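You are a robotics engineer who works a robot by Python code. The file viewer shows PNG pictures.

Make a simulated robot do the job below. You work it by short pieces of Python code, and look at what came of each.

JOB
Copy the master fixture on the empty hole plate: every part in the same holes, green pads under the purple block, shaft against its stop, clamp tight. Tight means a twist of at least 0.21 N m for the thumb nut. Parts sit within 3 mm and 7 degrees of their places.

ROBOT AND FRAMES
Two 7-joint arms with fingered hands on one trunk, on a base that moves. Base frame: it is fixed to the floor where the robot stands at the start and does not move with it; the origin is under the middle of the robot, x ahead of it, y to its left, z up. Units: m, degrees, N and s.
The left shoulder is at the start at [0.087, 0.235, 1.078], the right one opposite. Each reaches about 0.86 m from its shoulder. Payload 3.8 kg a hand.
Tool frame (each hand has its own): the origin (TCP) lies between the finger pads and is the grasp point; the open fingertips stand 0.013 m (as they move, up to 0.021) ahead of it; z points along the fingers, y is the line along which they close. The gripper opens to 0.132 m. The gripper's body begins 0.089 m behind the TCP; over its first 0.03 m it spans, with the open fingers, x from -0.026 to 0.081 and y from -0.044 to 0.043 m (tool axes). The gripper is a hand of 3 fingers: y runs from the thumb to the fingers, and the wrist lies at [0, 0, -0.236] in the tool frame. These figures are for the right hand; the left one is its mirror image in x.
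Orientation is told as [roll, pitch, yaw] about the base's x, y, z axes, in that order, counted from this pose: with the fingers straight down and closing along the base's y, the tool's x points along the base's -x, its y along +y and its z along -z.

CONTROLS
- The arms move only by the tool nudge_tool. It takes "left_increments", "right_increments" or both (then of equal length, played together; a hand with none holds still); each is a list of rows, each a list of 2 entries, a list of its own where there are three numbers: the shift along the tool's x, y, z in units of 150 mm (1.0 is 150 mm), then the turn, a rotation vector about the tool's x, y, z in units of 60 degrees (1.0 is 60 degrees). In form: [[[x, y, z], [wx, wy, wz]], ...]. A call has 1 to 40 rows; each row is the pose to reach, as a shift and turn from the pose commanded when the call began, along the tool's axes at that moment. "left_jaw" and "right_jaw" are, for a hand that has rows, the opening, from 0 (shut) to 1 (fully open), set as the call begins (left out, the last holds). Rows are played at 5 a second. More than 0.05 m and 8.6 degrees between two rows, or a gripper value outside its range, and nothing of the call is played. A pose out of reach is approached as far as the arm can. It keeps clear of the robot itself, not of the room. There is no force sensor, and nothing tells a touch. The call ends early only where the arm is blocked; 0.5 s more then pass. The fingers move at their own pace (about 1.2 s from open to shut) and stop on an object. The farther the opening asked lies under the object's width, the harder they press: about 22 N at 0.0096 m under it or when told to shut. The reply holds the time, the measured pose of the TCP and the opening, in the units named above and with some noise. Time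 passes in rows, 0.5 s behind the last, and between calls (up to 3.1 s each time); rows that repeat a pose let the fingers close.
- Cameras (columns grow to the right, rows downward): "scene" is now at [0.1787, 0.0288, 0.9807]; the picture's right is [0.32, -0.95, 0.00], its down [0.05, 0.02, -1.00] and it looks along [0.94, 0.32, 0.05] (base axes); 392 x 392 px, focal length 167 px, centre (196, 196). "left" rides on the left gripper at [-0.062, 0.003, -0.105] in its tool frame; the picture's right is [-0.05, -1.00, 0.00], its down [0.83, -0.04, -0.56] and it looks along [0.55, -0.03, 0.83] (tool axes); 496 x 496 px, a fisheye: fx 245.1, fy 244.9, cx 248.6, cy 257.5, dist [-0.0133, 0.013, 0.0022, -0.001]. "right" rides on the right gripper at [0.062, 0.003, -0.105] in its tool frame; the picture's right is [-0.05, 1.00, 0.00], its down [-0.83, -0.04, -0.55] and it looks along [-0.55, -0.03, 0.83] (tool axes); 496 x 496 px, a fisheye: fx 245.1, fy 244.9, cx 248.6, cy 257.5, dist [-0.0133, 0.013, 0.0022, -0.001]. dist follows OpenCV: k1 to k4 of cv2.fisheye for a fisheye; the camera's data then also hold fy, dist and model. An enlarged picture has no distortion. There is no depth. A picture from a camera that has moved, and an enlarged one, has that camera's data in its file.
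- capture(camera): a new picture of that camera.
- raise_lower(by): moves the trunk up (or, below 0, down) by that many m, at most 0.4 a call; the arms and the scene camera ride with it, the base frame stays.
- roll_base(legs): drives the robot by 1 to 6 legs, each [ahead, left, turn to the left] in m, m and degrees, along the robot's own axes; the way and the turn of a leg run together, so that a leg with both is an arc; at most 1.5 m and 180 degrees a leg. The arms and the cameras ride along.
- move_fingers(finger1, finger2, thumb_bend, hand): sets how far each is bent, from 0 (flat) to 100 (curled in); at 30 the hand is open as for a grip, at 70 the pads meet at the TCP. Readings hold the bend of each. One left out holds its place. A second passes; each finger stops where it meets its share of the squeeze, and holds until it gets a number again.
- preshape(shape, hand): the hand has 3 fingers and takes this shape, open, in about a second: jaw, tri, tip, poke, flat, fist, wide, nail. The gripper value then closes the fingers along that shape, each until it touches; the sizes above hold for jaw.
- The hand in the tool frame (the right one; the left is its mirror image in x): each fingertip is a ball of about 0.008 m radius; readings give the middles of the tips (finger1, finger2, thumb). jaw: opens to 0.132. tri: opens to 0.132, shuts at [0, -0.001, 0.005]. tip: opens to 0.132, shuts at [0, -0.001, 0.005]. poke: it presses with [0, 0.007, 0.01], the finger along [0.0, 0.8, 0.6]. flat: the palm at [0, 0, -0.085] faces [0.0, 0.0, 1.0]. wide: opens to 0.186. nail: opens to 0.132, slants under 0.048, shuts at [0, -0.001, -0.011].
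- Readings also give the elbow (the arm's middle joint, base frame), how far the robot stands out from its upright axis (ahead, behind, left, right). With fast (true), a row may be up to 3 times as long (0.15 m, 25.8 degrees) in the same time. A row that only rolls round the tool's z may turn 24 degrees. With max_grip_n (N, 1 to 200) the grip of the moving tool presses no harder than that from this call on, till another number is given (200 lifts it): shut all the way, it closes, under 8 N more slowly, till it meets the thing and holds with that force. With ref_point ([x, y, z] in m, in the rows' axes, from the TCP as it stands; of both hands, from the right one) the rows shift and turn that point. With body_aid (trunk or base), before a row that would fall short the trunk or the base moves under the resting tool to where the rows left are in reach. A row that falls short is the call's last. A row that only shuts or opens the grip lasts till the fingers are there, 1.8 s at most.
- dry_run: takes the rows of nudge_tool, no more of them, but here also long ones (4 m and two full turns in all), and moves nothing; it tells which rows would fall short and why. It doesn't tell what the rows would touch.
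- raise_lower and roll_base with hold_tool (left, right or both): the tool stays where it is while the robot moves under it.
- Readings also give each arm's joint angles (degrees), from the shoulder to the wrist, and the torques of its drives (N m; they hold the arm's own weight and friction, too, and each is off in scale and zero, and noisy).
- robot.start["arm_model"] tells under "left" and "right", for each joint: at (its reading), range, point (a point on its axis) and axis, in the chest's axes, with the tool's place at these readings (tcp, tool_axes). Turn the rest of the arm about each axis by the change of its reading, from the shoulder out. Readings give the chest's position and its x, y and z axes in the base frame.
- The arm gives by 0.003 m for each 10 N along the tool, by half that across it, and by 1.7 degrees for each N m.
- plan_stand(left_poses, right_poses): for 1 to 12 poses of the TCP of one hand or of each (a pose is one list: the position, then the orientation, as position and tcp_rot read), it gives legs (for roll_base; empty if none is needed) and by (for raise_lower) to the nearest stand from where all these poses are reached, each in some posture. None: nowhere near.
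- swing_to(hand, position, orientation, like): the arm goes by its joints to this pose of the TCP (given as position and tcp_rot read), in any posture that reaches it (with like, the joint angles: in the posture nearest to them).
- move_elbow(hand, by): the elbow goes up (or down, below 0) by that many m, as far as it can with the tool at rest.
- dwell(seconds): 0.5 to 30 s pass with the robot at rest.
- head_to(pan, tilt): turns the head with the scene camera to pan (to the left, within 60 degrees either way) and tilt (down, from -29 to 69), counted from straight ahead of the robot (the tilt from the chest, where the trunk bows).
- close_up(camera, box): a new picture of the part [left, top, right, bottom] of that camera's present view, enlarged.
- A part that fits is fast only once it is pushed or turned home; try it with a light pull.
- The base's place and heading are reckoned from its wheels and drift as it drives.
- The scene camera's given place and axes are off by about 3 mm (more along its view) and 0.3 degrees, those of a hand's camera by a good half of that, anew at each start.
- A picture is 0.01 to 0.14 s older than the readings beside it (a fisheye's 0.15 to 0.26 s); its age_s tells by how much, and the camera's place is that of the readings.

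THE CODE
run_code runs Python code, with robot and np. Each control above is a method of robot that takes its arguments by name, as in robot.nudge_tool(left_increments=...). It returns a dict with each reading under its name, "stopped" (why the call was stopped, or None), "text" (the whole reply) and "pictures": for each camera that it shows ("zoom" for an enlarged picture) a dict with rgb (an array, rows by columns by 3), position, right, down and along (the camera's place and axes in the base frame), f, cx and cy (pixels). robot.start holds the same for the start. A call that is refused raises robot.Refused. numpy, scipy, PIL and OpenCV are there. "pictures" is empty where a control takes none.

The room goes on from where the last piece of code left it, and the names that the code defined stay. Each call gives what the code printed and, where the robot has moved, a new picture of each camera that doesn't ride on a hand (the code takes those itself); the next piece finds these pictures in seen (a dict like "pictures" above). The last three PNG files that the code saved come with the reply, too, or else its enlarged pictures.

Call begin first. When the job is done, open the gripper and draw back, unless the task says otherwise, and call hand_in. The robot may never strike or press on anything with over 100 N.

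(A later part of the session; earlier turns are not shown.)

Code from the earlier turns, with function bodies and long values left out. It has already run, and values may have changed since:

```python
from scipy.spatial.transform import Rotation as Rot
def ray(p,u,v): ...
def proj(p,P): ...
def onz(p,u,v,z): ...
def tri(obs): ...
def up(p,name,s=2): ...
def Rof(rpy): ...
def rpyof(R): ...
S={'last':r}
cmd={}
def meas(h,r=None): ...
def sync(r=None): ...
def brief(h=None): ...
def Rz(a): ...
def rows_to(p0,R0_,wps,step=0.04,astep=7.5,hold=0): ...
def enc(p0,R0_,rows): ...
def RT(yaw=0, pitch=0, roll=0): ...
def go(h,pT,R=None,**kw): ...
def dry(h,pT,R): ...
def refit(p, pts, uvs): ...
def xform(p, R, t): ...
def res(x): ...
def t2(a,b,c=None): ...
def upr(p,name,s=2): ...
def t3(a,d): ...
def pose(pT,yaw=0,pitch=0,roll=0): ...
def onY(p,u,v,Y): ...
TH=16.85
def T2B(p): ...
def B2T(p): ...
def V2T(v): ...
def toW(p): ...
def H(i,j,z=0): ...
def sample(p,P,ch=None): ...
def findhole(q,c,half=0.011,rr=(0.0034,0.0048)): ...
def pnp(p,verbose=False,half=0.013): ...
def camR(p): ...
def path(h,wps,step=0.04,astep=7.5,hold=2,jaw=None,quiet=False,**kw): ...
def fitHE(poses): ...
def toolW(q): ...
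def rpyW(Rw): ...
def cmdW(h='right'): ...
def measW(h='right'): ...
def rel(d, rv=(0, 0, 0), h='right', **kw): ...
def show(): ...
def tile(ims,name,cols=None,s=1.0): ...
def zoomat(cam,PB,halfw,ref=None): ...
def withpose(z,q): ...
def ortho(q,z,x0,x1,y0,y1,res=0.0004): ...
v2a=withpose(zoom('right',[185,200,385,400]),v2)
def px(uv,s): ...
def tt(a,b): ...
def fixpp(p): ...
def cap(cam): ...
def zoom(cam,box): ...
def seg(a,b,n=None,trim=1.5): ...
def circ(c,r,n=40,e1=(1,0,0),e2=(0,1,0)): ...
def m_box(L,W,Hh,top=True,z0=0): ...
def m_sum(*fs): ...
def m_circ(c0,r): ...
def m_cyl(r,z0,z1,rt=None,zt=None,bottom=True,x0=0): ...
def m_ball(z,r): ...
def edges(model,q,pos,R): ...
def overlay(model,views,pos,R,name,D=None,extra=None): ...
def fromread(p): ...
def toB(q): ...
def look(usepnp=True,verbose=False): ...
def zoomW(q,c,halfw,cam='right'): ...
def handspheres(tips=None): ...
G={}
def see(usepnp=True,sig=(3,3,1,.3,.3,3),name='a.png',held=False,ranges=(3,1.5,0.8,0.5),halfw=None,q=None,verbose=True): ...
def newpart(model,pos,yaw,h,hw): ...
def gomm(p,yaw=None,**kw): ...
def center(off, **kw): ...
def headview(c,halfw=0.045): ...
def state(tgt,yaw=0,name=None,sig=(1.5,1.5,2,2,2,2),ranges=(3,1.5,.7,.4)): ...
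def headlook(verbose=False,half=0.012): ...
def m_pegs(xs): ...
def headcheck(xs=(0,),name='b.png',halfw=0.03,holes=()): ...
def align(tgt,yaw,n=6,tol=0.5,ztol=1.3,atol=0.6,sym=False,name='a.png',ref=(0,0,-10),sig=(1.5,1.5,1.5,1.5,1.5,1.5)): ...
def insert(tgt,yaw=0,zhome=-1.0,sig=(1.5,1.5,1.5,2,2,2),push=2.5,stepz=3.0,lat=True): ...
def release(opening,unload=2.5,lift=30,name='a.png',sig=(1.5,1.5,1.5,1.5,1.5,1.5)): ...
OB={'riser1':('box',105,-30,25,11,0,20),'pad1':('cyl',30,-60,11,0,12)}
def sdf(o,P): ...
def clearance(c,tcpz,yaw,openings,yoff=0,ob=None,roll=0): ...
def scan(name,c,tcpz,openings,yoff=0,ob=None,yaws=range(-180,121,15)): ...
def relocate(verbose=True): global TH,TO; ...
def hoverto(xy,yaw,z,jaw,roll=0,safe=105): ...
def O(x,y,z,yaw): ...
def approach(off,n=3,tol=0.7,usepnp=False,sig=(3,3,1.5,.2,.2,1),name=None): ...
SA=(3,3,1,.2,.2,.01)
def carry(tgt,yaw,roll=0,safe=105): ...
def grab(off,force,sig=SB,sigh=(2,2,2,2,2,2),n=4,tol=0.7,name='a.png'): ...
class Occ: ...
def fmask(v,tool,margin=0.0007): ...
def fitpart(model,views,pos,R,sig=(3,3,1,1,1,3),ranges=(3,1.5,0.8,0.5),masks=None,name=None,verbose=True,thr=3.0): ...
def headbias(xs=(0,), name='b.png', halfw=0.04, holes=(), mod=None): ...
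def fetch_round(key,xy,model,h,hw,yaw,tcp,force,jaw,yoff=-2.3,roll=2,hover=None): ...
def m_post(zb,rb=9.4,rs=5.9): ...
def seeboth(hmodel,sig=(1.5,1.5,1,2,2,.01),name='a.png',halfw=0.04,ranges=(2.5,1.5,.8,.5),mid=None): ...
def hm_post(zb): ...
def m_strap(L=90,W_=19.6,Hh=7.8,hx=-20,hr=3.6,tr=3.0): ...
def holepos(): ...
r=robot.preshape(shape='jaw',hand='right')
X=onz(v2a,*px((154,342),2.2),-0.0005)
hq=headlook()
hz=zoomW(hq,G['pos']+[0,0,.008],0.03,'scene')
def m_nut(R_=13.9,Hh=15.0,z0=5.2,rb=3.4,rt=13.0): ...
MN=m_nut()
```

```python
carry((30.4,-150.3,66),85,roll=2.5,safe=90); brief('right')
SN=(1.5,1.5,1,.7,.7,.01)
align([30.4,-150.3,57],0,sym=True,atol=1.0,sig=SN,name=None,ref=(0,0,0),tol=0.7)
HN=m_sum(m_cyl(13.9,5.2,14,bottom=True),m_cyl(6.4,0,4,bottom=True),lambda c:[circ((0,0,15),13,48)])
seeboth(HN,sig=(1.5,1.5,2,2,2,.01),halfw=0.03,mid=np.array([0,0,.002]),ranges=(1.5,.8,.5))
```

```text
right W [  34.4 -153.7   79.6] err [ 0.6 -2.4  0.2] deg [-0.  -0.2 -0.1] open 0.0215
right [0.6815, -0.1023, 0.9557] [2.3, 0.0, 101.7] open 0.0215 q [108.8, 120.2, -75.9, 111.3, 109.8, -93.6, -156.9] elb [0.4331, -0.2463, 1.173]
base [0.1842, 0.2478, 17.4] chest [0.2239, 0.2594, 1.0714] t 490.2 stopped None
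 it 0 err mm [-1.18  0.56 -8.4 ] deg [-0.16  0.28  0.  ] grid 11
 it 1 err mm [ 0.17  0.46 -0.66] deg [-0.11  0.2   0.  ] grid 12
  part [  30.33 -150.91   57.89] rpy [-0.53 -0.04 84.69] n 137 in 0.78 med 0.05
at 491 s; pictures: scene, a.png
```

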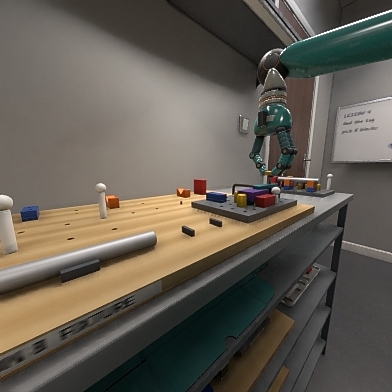

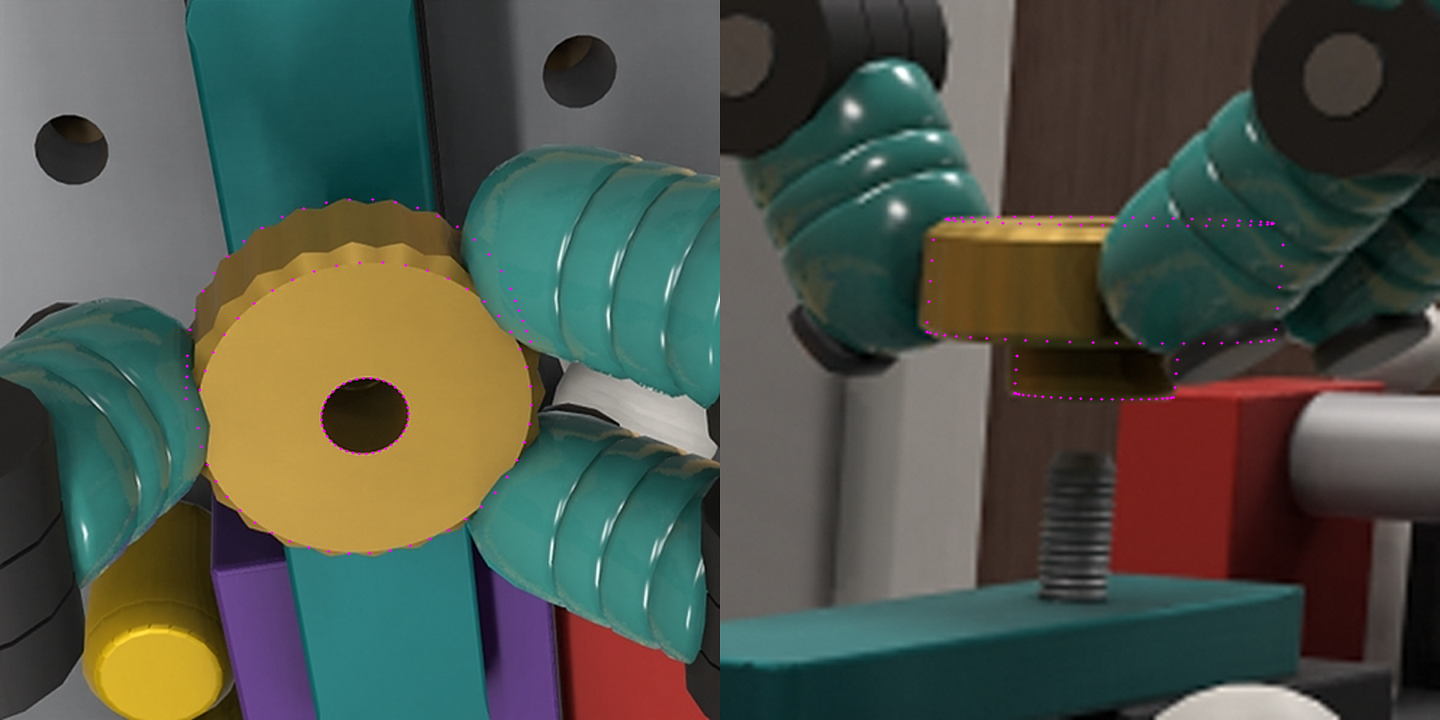

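```python
stud=np.array([30.55,-150.2]); tgt=np.r_[stud,40]
SN=(1,1,.7,.5,.5,.01)
align(tgt+[0,0,14.5],0,sym=True,atol=1.2,sig=SN,name=None,ref=(0,0,0),tol=0.45,ztol=0.8)
left=insert(tgt,0,zhome=0,sig=SN,push=1.6,stepz=1.5)
up(headview([30,-150,52],0.03),'b.png',2)
```

```text
it 0 err mm [ 0.2   0.69 -3.24] deg [ 0.05  0.53 -0.  ] grid 12
 it 1 err mm [-0.3  -0.91 -1.13] deg [ 0.07  0.58 -0.  ] grid 12
 it 2 err mm [-0.53  0.75 -0.04] deg [ 0.09  0.55 -0.  ] grid 12
 it 3 err mm [-0.11  0.11  0.31] deg [ 0.06  0.55 -0.  ] grid 12
  part-tgt [ 0.1  -0.11 14.19] rpy [-0.5  0.  84.7] tool-part [ 2.5 -0.8 13.5] tool-cmd [ 0.3 -0.3 -0.7] grid 12 tq [4.13, 3.65, 5.84, -1.47]
  part-tgt [-0.65  0.49 13.04] rpy [-0.4  0.  84.7] tool-part [ 2.5 -0.8 13.5] tool-cmd [-0.4  0.2 -0.4] grid 12 tq [4.55, 3.91, 6.09, -1.69]
  part-tgt [-0.78  0.08 11.52] rpy [-0.4 -0.1 84.7] tool-part [ 2.5 -0.8 13.4] tool-cmd [-0.8  0.  -0.4] grid 12 tq [4.0, 4.06, 5.71, -1.59]
  part-tgt [-0.63  0.36  9.92] rpy [-0.3 -0.  84.7] tool-part [ 2.5 -0.8 13.5] tool-cmd [-1.   0.3 -0.5] grid 12 tq [4.59, 3.07, 5.79, -1.83]
  part-tgt [ 0.15 -0.23  8.79] rpy [-0.3 -0.  84.7] tool-part [ 2.5 -0.8 13.5] tool-cmd [-0.4 -0.1 -0.1] grid 12 tq [4.07, 3.47, 5.32, -1.4]
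  part-tgt [ 0.19 -0.18  7.43] rpy [-0.2 -0.  84.7] tool-part [ 2.5 -0.8 13.5] tool-cmd [-0.3 -0.2  0. ] grid 12 tq [4.41, 3.78, 5.7, -1.18]
  part-tgt [ 0.2  -0.04  5.24] rpy [-0.2 -0.  84.7] tool-part [ 2.6 -0.8 13.5] tool-cmd [-0.2 -0.1 -0.7] grid 12 tq [4.7, 4.06, 5.73, -1.61]
  part-tgt [0.13 0.02 4.1 ] rpy [-0.2 -0.1 84.7] tool-part [ 2.6 -0.8 13.4] tool-cmd [-0.2 -0.1 -0.4] grid 12 tq [3.99, 3.71, 6.05, -1.21]
  part-tgt [-0.22  0.12  3.97] rpy [-0.2 -0.1 84.7] tool-part [ 2.7 -0.9 13.3] tool-cmd [-0.4 -0.   0.9] grid 12 tq [3.84, 3.58, 5.42, -1.25]
  part-tgt [-0.27  0.28  3.67] rpy [-0.2 -0.1 84.7] tool-part [ 2.7 -1.  13. ] tool-cmd [-0.5  0.1  1.8] grid 12 tq [3.21, 2.79, 4.4, -1.19]
 end: left 3.7 load 2.5 slip 0.4
at 499 s; pictures: scene, b.png
```

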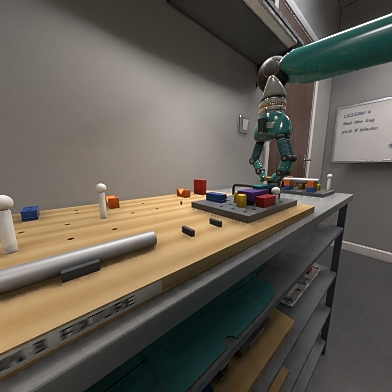

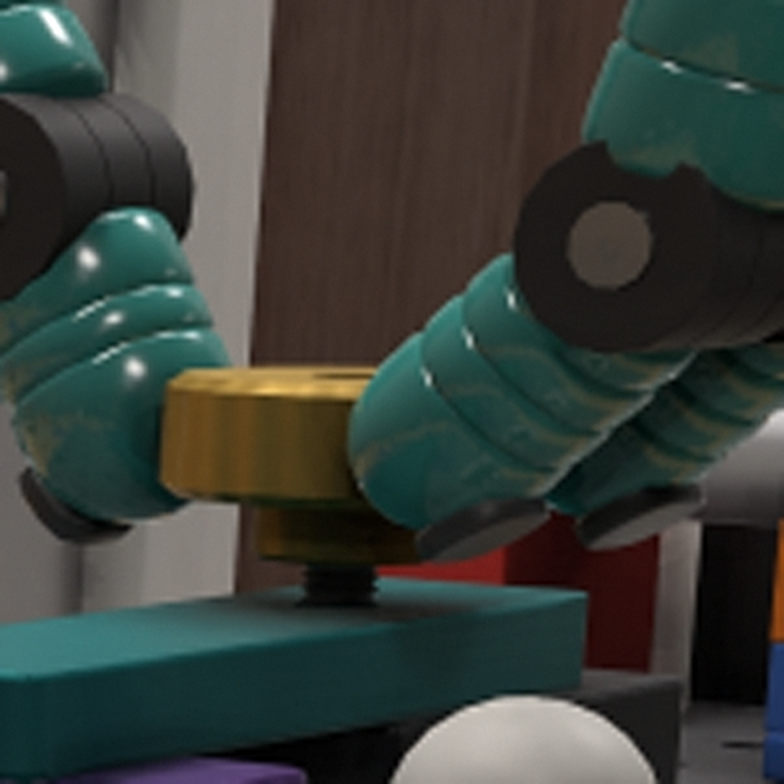

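```python
def spin(deg,dz=0,dxy=(0,0),astep=8.0,hold=2,**kw):
    # turn the tool about the vertical through the nut
    p0,Rc0=cmd['right']; c=p0+Rz(TH)@((G['pos']-G['tool'][0])*[1,1,0])
    n=max(1,int(np.ceil(abs(deg)/astep))); w=[]
    for k in range(1,n+1):
        Rk=Rz(deg*k/n); w.append((c+Rk@(p0-c)+Rz(TH)@np.array([dxy[0],dxy[1],dz])*k/n/1000,Rk@Rc0))
    return path('right',w,astep=8.5,hold=hold,quiet=True,**kw)
def nutstate(held=True,name=None):
    see(True,held=held,sig=(1.5,1.5,1.5,.3,.3,.01),name=name,ranges=(2,1,.6,.4),verbose=False)
    r=S['last']; ye=np.degrees(Rot.from_matrix(G['tool'][1]@cmdW()[1].T).as_rotvec())[2]
    print('  nut',(G['pos']*1000-np.r_[stud,40]).round(2),'tool-nut',((G['tool'][0]-G['pos'])*1000).round(1),'tool-cmd',((G['tool'][0]-cmdW()[0])*1000).round(1),'yaw %.1f lag %.2f'%(rpyW(G['tool'][1])[2],ye),'q7',r['right_joint angles'][6],'tq7',r['right_joint torques'][6],'open',r['right_opening'],'grid',G['q']['n'])
def strapfit(name=None):
    z=zoomW(G['q'],np.array([.03,-.12,.04]),0.055)
    m=lambda c:[seg((x0,s*10,7.8),(x1,s*10,7.8)) for s in(-1,1) for x0,x1 in((-43,-37),(5,43))]+[seg((45.8,-7,7.8),(45.8,7,7.8),8)]
    a=SP_['yaw']; pos=np.r_[stud,32.3]/1000+Rz(a)@[.0195,0,0]
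    pos,R=fitpart(m,[z],pos,Rz(a),sig=(.5,.5,.2,.1,.1,4),masks=[Occ(G['tool'],0.002)],ranges=(2.5,1.5,.8,.5),name=name,verbose=False)
    SP_['yaw']=np.degrees(np.arctan2(R[1,0],R[0,0])); print('  strap',(pos*1000).round(1),'yaw %.1f'%SP_['yaw'])
SP_={'yaw':90.}
rel((0,0,0.8),quiet=True,hold=1); ims=[]
for k in range(3):
    spin(-90,dz=-0.3); nutstate(); strapfit(); ims.append(headview([30,-150,48],0.03))
tile(ims,'b.png',s=1.3)
```

```text
nut [0.04 0.5  3.32] tool-nut [-0.9 -2.5 12.9] tool-cmd [-0.1  0.5  0.9] yaw -5.0 lag 0.04 q7 -69.0 tq7 0.11 open 0.0203 grid 11
  strap [  30.9 -130.9   32.3] yaw 90.0
  nut [-0.02  0.92  3.76] tool-nut [-3.   1.1 12.4] tool-cmd [-0.7  1.1  1.1] yaw -94.5 lag 0.55 q7 23.3 tq7 0.05 open 0.02 grid 13
  strap [  30.9 -131.1   32.3] yaw 89.6
  nut [-0.39  0.31  2.84] tool-nut [ 1.1  3.2 12.5] tool-cmd [-1.1  0.6  0.5] yaw 175.5 lag 0.47 q7 115.6 tq7 0.09 open 0.0195 grid 16
  strap [  30.5 -130.9   32.3] yaw 89.8
at 509 s; pictures: scene, b.png
```

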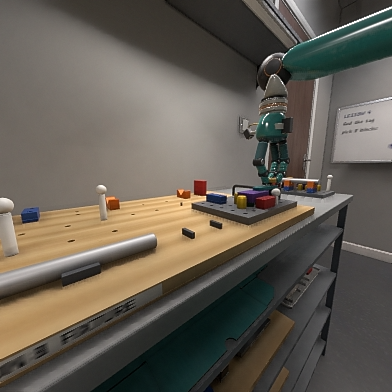

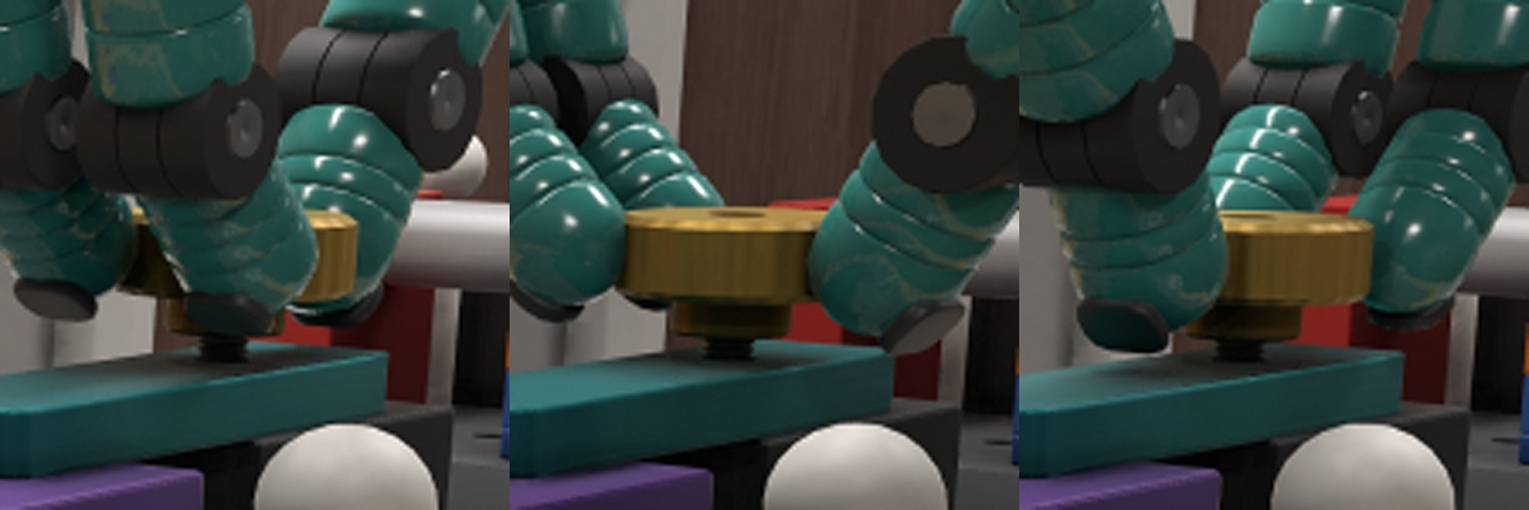

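```python
def rewind(yaw,ztool,roll=2.5,opening=33,up_=4):
    rel((0,0,0),jaw=opening/132,hold=5,quiet=True)
    rel((0,0,up_),quiet=True,hold=0)
    cy=rpyW(cmdW()[1])[2]
    if cy>125: cy-=360
    spin(yaw-cy,hold=1)
    path('right',[(cmd['right'][0],RT(yaw,0,roll))],quiet=True)
    nutstate(held=False)
    for k in range(3):
        want=np.r_[G['pos'][:2]*1000+O(-0.8,-2.2,0,yaw)[:2],ztool]; d=want-G['tool'][0]*1000
        if np.abs(d).max()<0.6: break
        rel(np.sign(d)*np.maximum(np.abs(d)*0.5,np.abs(d)-0.5),quiet=True); nutstate(held=False)
def regrip(force):
    rel((0,0,0),jaw=0,hold=7,max_grip_n=force,quiet=True); nutstate(held=False)
rewind(85,56.8); regrip(8); ims=[headview([30,-150,48],0.03)]
for k in range(3):
    spin(-95,dz=-0.27); nutstate(); strapfit()
ims.append(headview([30,-150,48],0.03)); tile(ims,'b.png',s=1.6)
```

```text
nut [-0.33  0.65  3.31] tool-nut [ 3.2 -1.  14.1] tool-cmd [-1.1  1.  -1.4] yaw 85.3 lag 0.28 q7 -157.1 tq7 0.05 open 0.032 grid 13
  nut [-0.36  0.6   3.49] tool-nut [ 3.2 -1.  14. ] tool-cmd [-0.5  0.9 -1. ] yaw 85.2 lag 0.22 q7 -157.1 tq7 -0.01 open 0.032 grid 13
  nut [-0.27  0.64  3.42] tool-nut [ 2.5 -1.9 13. ] tool-cmd [-0.5  0.1 -1.7] yaw 85.2 lag 0.23 q7 -157.2 tq7 0.03 open 0.032 grid 12
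  nut [-0.31  0.61  3.43] tool-nut [ 2.8 -1.5 13.5] tool-cmd [-0.1  0.  -1.4] yaw 85.2 lag 0.23 q7 -157.1 tq7 0.03 open 0.032 grid 12
  nut [-0.27  0.68  3.37] tool-nut [ 2.7 -1.4 13.4] tool-cmd [-0.1  0.2 -1.5] yaw 85.3 lag 0.27 q7 -157.2 tq7 0.04 open 0.0191 grid 12
  nut [-1.1   0.4   3.07] tool-nut [-1.6 -2.4 13.4] tool-cmd [-0.9  0.1 -1.5] yaw -9.5 lag 0.50 q7 -64.2 tq7 -0.01 open 0.0186 grid 11
  strap [  30.5 -130.8   32.3] yaw 91.9
  nut [-0.4   0.22  2.8 ] tool-nut [-2.3  2.  13.8] tool-cmd [-0.2  0.1 -1.2] yaw -104.6 lag 0.36 q7 33.9 tq7 0.01 open 0.0186 grid 15
  strap [  30.2 -131.    32.3] yaw 90.7
  nut [ 0.23 -0.05  2.45] tool-nut [ 1.9  2.1 13.6] tool-cmd [ 0.1 -0.2 -1.5] yaw 160.0 lag 0.03 q7 130.1 tq7 0.02 open 0.0189 grid 14
  strap [  30.3 -130.7   32.3] yaw 90.7
at 532 s; pictures: scene, b.png
```

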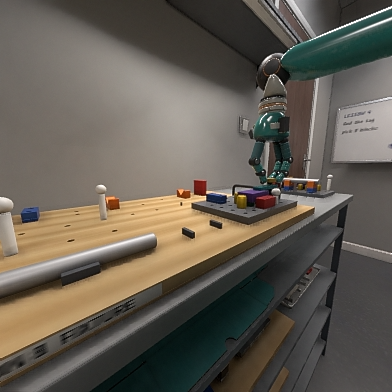

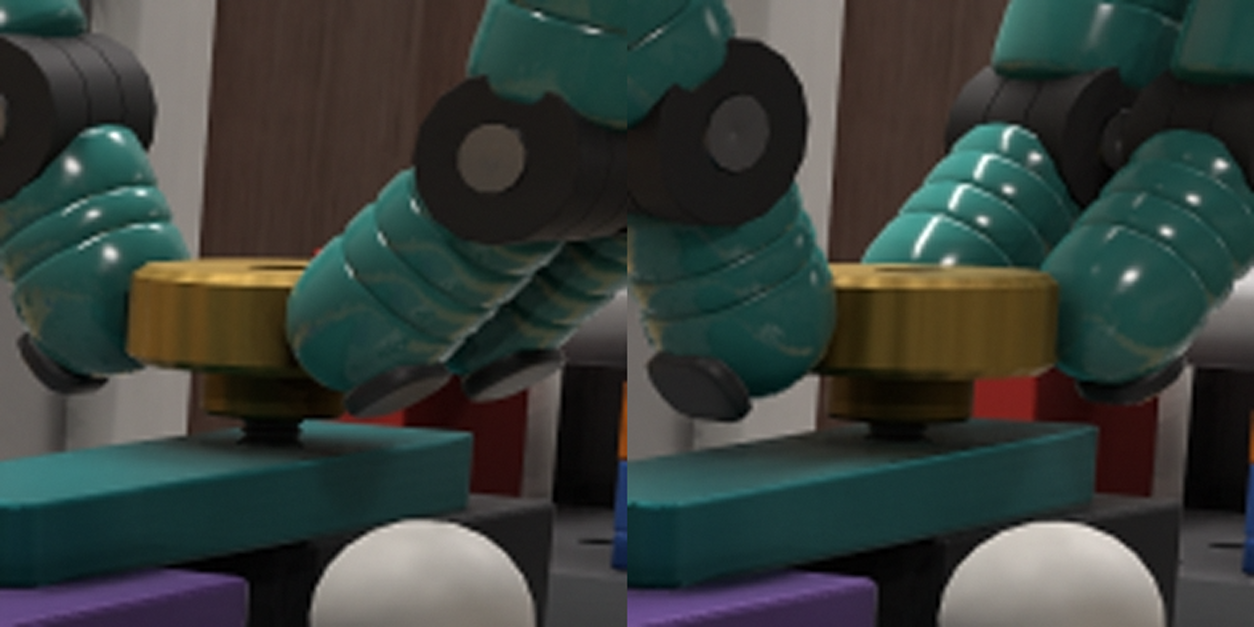

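```python
FULL=dict(OB); FULL.pop('strap')
FULL.update(post62b=('ball',60,-180,60,9.5),post62=('cyl',60,-180,6,0,52),stop=('box',105,-180,25,10,0,55),v2=('box',105,-120,25,11,0,46),shaft=('box',105,-90,11,80,36,58),post00=('cyl',0,0,9.5,0,70))
scan('tighten',stud,55.5,(19,29),-2,FULL,range(-220,100,10))
rewind(85,56.0); regrip(8)
for k in range(3):
    spin(-95,dz=-0.27); nutstate(); strapfit()
up(headview([30,-150,48],0.03),'b.png',2)
```

```text
tighten -220:10 -210:10 -200:8 -190:4 -180:-1 -170:-6 -160:-9 -150:-9 -140:-6 -130:-6 -120:-10 -110:-9 -100:-6 -90:-1 -80:4 -70:8 -60:12 -50:12 -40:12 -30:12 -20:12 -10:11 0:11 10:5 20:-0 30:-6 40:-11 50:-11 60:-6 70:-0 80:6 90:11
  nut [-0.26  0.65  2.5 ] tool-nut [ 3.3 -2.  19. ] tool-cmd [ 0.4 -0.2 -0. ] yaw 85.1 lag 0.12 q7 -156.8 tq7 0.02 open 0.0324 grid 12
  nut [-0.3   0.65  2.58] tool-nut [ 1.7 -0.9 13.7] tool-cmd [-0.6  0.4 -0.3] yaw 85.1 lag 0.06 q7 -156.6 tq7 -0.08 open 0.0324 grid 12
  nut [-0.23  0.71  2.43] tool-nut [ 1.8 -1.2 13.1] tool-cmd [-0.4  0.1 -1. ] yaw 85.1 lag 0.08 q7 -156.6 tq7 0.01 open 0.0215 grid 12
  nut [-0.33  0.71  2.34] tool-nut [-1.2 -1.4 13.2] tool-cmd [-0.3  0.4 -0.7] yaw -10.0 lag -0.04 q7 -64.0 tq7 0.02 open 0.0215 grid 10
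  strap [  30.4 -130.7   32.3] yaw 91.7
  nut [-1.59  0.42  2.26] tool-nut [-1.   1.4 13.6] tool-cmd [-1.3  0.2 -0.2] yaw -104.8 lag 0.21 q7 33.8 tq7 0.02 open 0.0201 grid 15
  strap [  29.7 -130.7   32.3] yaw 94.5
  nut [-0.99  0.17  1.94] tool-nut [ 1.4  1.  13.7] tool-cmd [-0.8  0.1 -0.1] yaw 159.9 lag -0.05 q7 130.0 tq7 0.04 open 0.02 grid 14
  strap [  28.9 -130.8   32.3] yaw 96.0
at 557 s; pictures: scene, b.png
```

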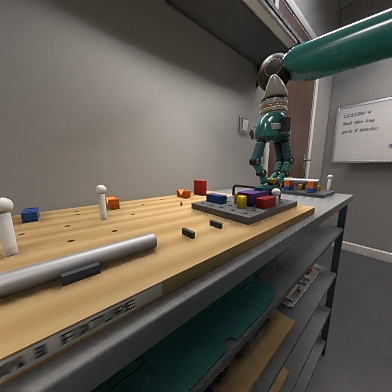

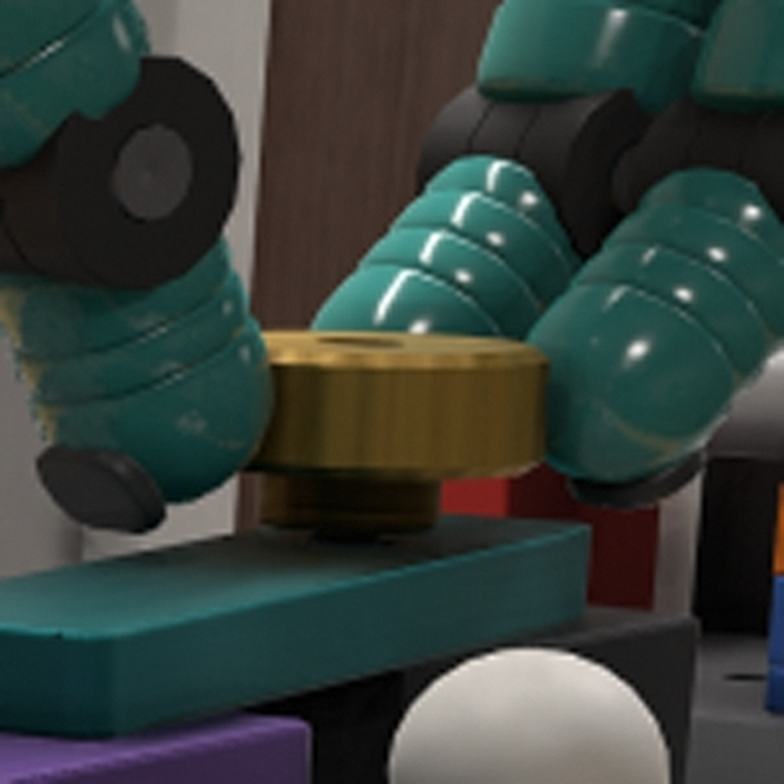

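```python
stud=np.array([30.2,-149.8])
rewind(85,55.6); strapfit('a.png'); regrip(8)
for k in range(3):
    e=G['pos'][:2]*1000-stud
    spin(-95,dz=-0.2,dxy=-0.4*np.clip(e,-1,1)); nutstate(); strapfit()
up(headview([30,-150,46],0.03),'b.png',2)
```

```text
nut [-0.04 -0.14  1.86] tool-nut [ 0.9 -1.4 16.4] tool-cmd [-0.6 -0.2 -1.5] yaw 85.2 lag 0.16 q7 -157.1 tq7 0.05 open 0.0321 grid 13
  nut [ 0.04 -0.1   1.92] tool-nut [ 1.6 -0.8 14.4] tool-cmd [-0.5  0.3 -1.2] yaw 85.1 lag 0.05 q7 -156.9 tq7 0.03 open 0.0321 grid 12
  nut [ 0.04 -0.04  1.93] tool-nut [ 2.3 -1.3 13.4] tool-cmd [-0.2 -0.1 -1.9] yaw 85.1 lag 0.08 q7 -157.0 tq7 0.0 open 0.0321 grid 12
  strap [  28.4 -130.5   32.3] yaw 93.8
  nut [ 0.07 -0.06  1.82] tool-nut [ 1.9 -1.2 13.3] tool-cmd [-0.4  0.1 -2.1] yaw 85.1 lag 0.12 q7 -157.0 tq7 -0.01 open 0.0193 grid 12
  nut [-1.32  0.53  2.28] tool-nut [-1.1 -1.7 13.3] tool-cmd [-1.6  0.7 -1.5] yaw -9.6 lag 0.41 q7 -64.2 tq7 -0.08 open 0.0194 grid 10
  strap [  28.5 -130.1   32.3] yaw 97.0
  nut [ 0.32 -0.16  2.5 ] tool-nut [-1.6  1.5 13.6] tool-cmd [-0.3  0.5 -0.7] yaw -104.9 lag 0.09 q7 33.7 tq7 -0.01 open 0.0194 grid 15
  strap [  27.5 -130.5   32.3] yaw 96.7
  nut [ 0.46 -0.6   2.17] tool-nut [ 1.4  1.5 13.5] tool-cmd [-0.2  0.1 -0.9] yaw 160.5 lag 0.47 q7 130.2 tq7 -0.08 open 0.0194 grid 14
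  strap [  27.9 -130.4   32.3] yaw 99.8
at 581 s; pictures: scene, a.png, b.png
```

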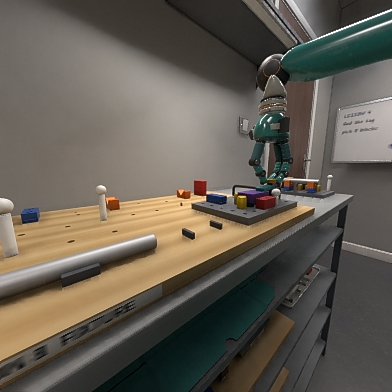

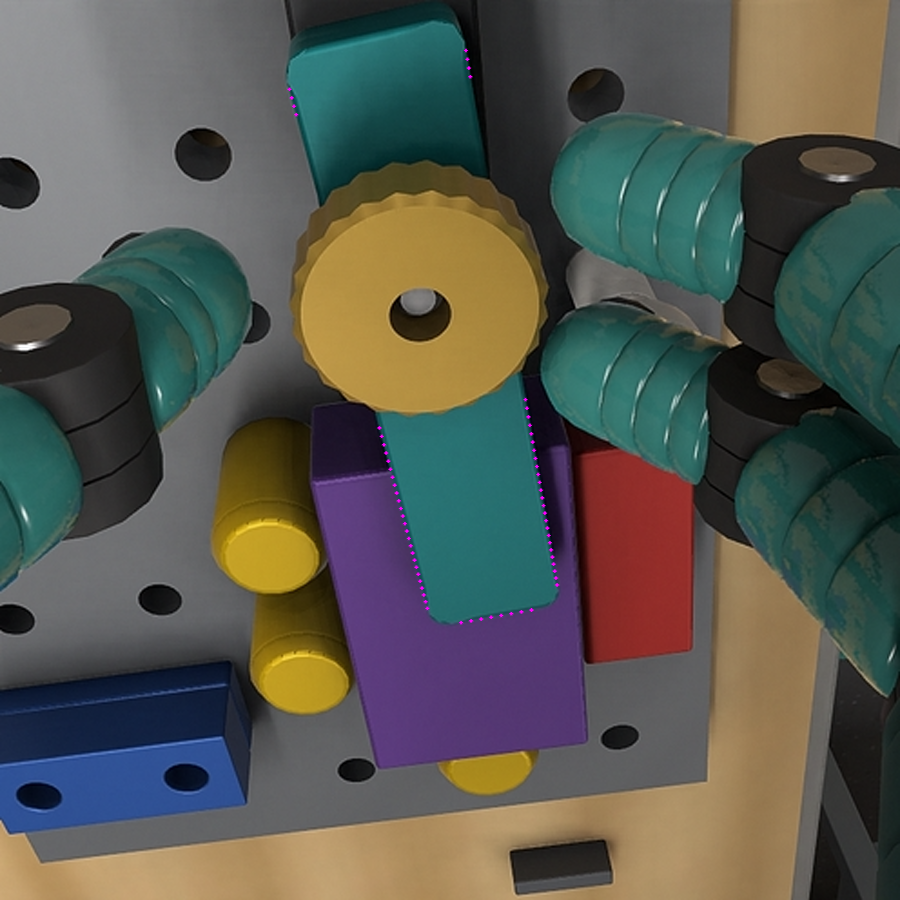

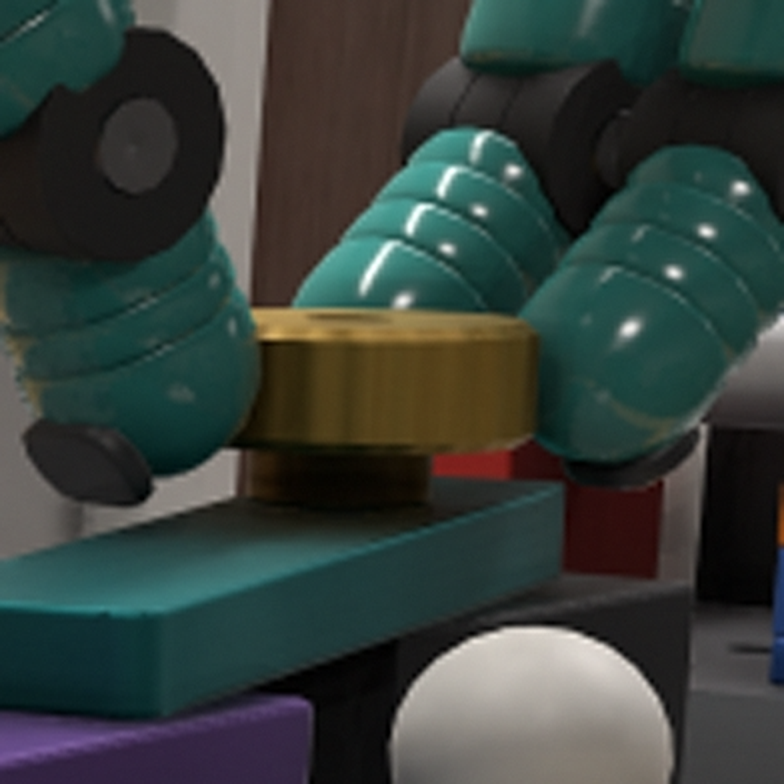

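```python
rel((0,0,-2.0),quiet=True); nutstate()
rel((0,0,0),jaw=33/132,hold=5,quiet=True); rel((0,0,30),step=0.008,quiet=True)
spin(160); path('right',[(cmd['right'][0],RT(-40,0,0))],quiet=True)
nutstate(held=False); strapfit('a.png')
up(headview([30,-150,42],0.03),'b.png',2)
```

```text
nut [ 0.67 -0.53  1.3 ] tool-nut [ 1.3  1.5 13.3] tool-cmd [-0.1  0.1 -0.1] yaw 160.2 lag 0.19 q7 130.0 tq7 0.04 open 0.0194 grid 14
  nut [0.15 0.01 1.09] tool-nut [-1.7 -1.4 43. ] tool-cmd [-0.5  0.3 -0.5] yaw -39.7 lag 0.30 q7 -32.3 tq7 -0.01 open 0.0317 grid 14
  strap [  27.4 -130.6   32.3] yaw 97.8
at 592 s; pictures: scene, a.png, b.png
```

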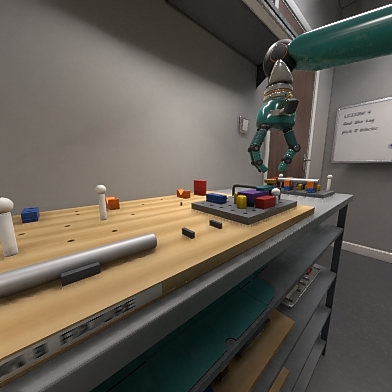

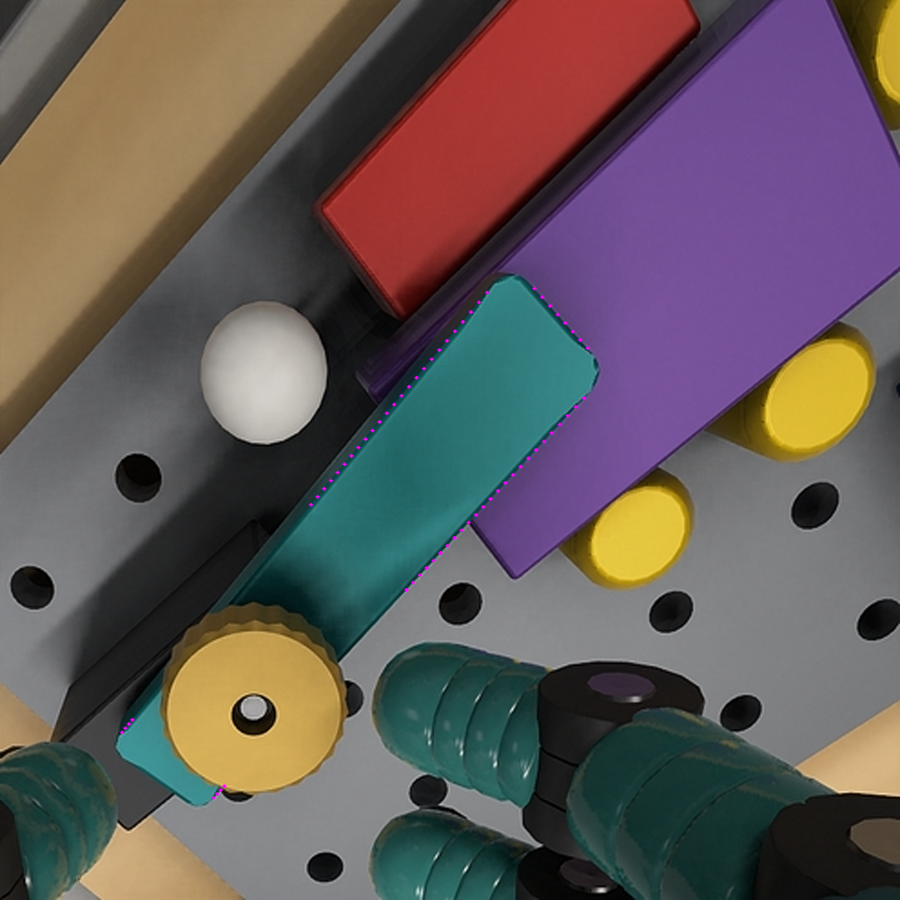

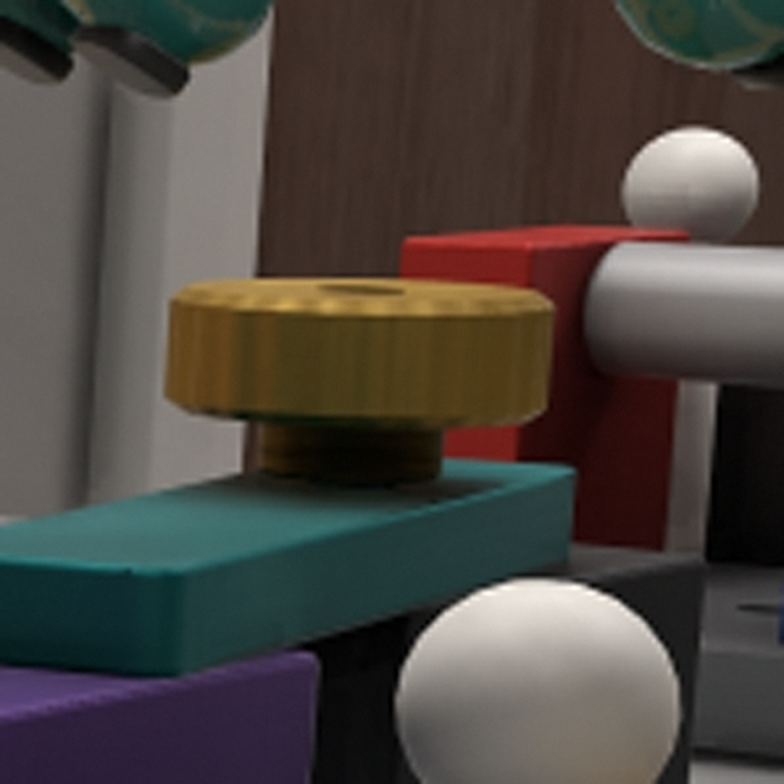

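```python
def setgrip(yaw,ztool,force,roll=2.5):
    for k in range(4):
        want=np.r_[G['pos'][:2]*1000+O(-0.8,-1.8,0,yaw)[:2],ztool]; d=want-G['tool'][0]*1000
        if np.abs(d).max()<0.6: break
        rel(np.sign(d)*np.maximum(np.abs(d)*0.5,np.abs(d)-0.5),quiet=True,step=0.01); nutstate(held=False)
    regrip(force)
spin(125); path('right',[(cmd['right'][0],RT(85,0,2.5))],quiet=True); nutstate(held=False)
setgrip(85,55.3,8); rel((0,0,-0.8),quiet=True,hold=1)
for k in range(4):
    e=G['pos'][:2]*1000-stud
    spin(-45,dz=-0.1,dxy=-0.3*np.clip(e,-1,1)); nutstate(); strapfit()
up(headview([30,-150,42],0.03),'b.png',2)
```

```text
nut [0.07 0.02 1.19] tool-nut [ 3.9 -0.8 43.6] tool-cmd [1.2 0.1 0.2] yaw 85.1 lag 0.10 q7 -156.6 tq7 0.0 open 0.0317 grid 13
  nut [ 0.06 -0.17  1.21] tool-nut [ 0.8 -0.2 14.3] tool-cmd [-0.2  0.6 -0.1] yaw 85.1 lag 0.06 q7 -156.5 tq7 0.01 open 0.0317 grid 12
  nut [ 0.04 -0.09  1.1 ] tool-nut [ 1.6 -1.  14. ] tool-cmd [ 0.2  0.3 -0.4] yaw 85.1 lag 0.07 q7 -156.7 tq7 0.1 open 0.0317 grid 10
  nut [-0.88  0.12  1.04] tool-nut [ 2.6 -1.2 13.7] tool-cmd [ 0.2  0.3 -0.8] yaw 85.1 lag 0.08 q7 -156.7 tq7 0.0 open 0.0202 grid 11
  nut [-1.33  0.25  1.07] tool-nut [ 0.8 -2.8 13.2] tool-cmd [-0.7  0.3 -0.3] yaw 40.2 lag 0.18 q7 -113.4 tq7 -0.06 open 0.0203 grid 9
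  strap [  27.5 -130.5   32.3] yaw 96.6
  nut [-0.92  0.05  0.64] tool-nut [-1.3 -2.4 12.9] tool-cmd [-0.5  0.3 -1. ] yaw -4.8 lag 0.25 q7 -68.9 tq7 0.05 open 0.0203 grid 11
  strap [  27.8 -130.3   32.3] yaw 98.5
  nut [-2.16 -0.01  0.95] tool-nut [-2.3 -0.6 13. ] tool-cmd [-1.7  0.4 -0.5] yaw -49.7 lag 0.33 q7 -23.2 tq7 -0.01 open 0.021 grid 13
  strap [  27.1 -130.5   32.3] yaw 97.7
  nut [-0.   -0.05  0.55] tool-nut [-2.7  1.5 13.1] tool-cmd [-0.4  0.7 -0.6] yaw -94.5 lag 0.48 q7 23.2 tq7 -0.02 open 0.019 grid 13
  strap [  27.3 -130.9   32.3] yaw 97.8
at 608 s; pictures: scene, b.png
```

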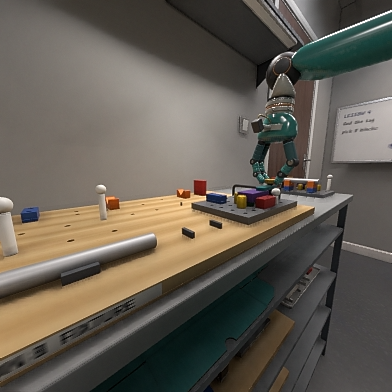

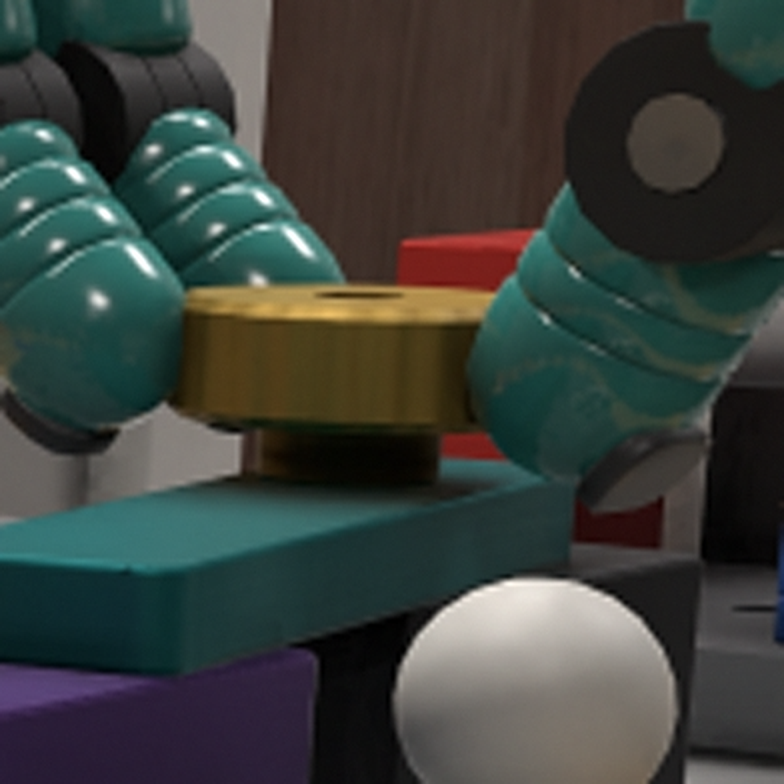

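```python
rel((0,0,0),jaw=33/132,hold=5,quiet=True); rel((0,0,28),step=0.008,quiet=True)
gomm([35,-93,80],-90,jaw=60/132,hold=4); print(S['last']['right_fingertips'])
def toolto(p,tol=0.7,n=4,step=0.008):
    for k in range(n+1):
        G['q']=look(True); G['tool']=toolW(G['q']); d=np.array(p,float)-G['tool'][0]*1000
        if np.abs(d).max()<tol or k==n: break
        rel(np.sign(d)*np.maximum(np.abs(d)*0.5,np.abs(d)-0.5),quiet=True,step=step)
    print('  tool',(G['tool'][0]*1000).round(1),'grid',G['q']['n'])
toolto([35,-93,43.0]); strapfit('a.png')
up(headview([15,-93,38],0.04),'b.png',2)
```

```text
right W [ 36.3 -95.7  79.1] err [ 1.3 -2.7 -0.9] deg [-0.3 -0.1 -0.2] open 0.0599
[[0.0121, 0.0367, 0.0054], [-0.0118, 0.0376, 0.005], [0.0002, -0.0393, 0.004]]
  tool [ 34.9 -93.1  42.8] grid 15
  strap [  27.7 -130.5   32.3] yaw 97.7
at 615 s; pictures: scene, a.png, b.png
```

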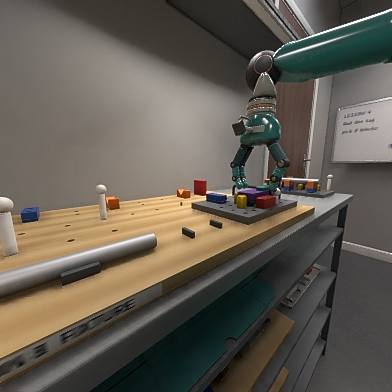

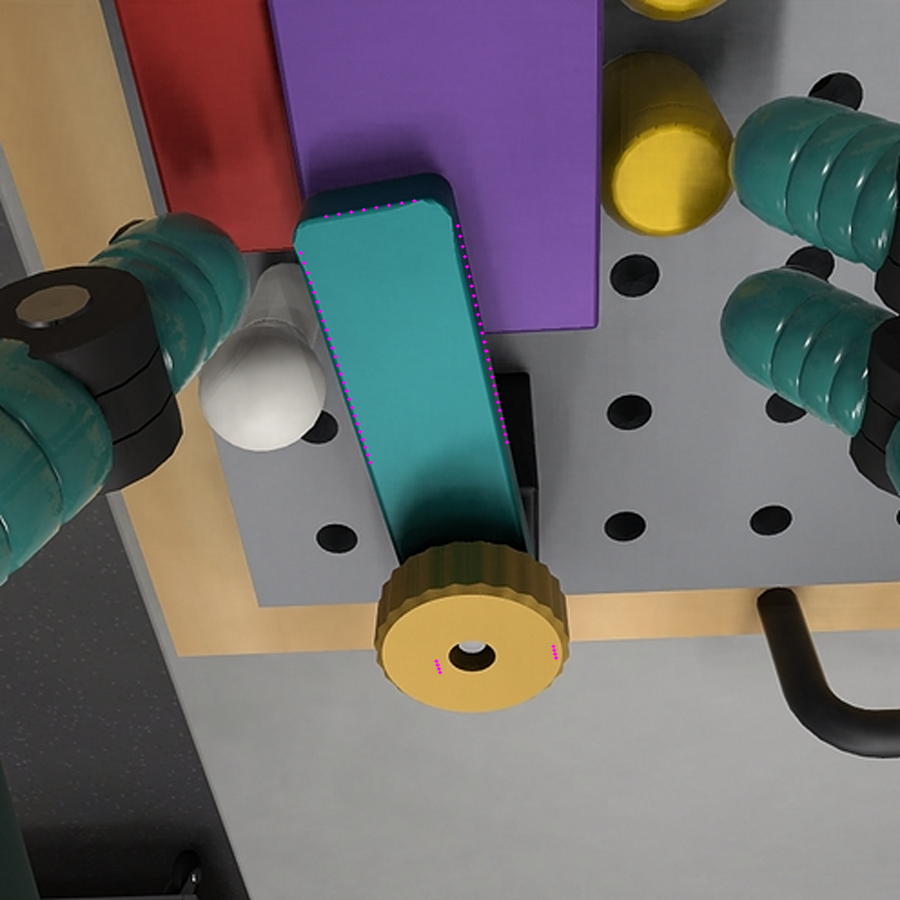

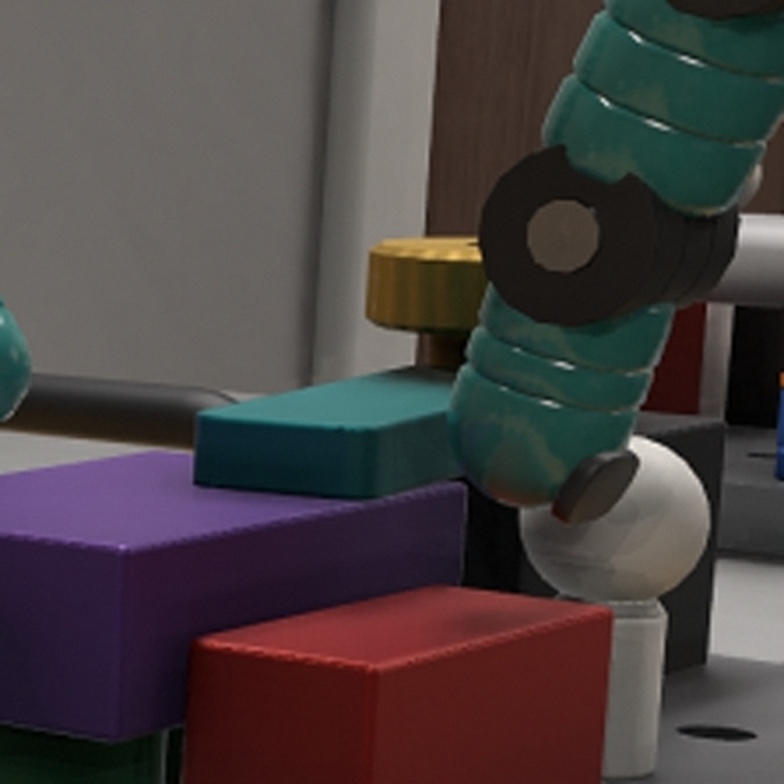

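```python
rel((7,0,0.8),step=0.003,quiet=True)
for k in range(10):
    G['q']=look(True); G['tool']=toolW(G['q']); print('tool',(G['tool'][0]*1000).round(1),end=''); strapfit('a.png')
    ex=SP_['yaw']-90.6
    if ex<0.6: break
    rel((min(2,ex*0.8),0,0.4*(43.5-G['tool'][0][2]*1000)),step=0.001,quiet=True)
up(headview([25,-93,38],0.04),'b.png',2)
```

```text
tool [ 41.1 -92.9  43.6]  strap [  27.8 -130.5   32.3] yaw 99.5
tool [ 42.5 -93.5  43.7]  strap [  27.2 -130.6   32.3] yaw 97.7
tool [ 45.4 -93.1  43.6]  strap [  27.9 -130.6   32.3] yaw 95.5
tool [ 47.5 -93.4  43.6]  strap [  28.4 -130.6   32.3] yaw 92.1
tool [ 48.8 -93.5  43.6]  strap [  29.5 -130.5   32.3] yaw 91.7
tool [ 49.4 -92.7  43.5]  strap [  29.7 -130.5   32.3] yaw 91.1
at 621 s; pictures: scene, a.png, b.png
```

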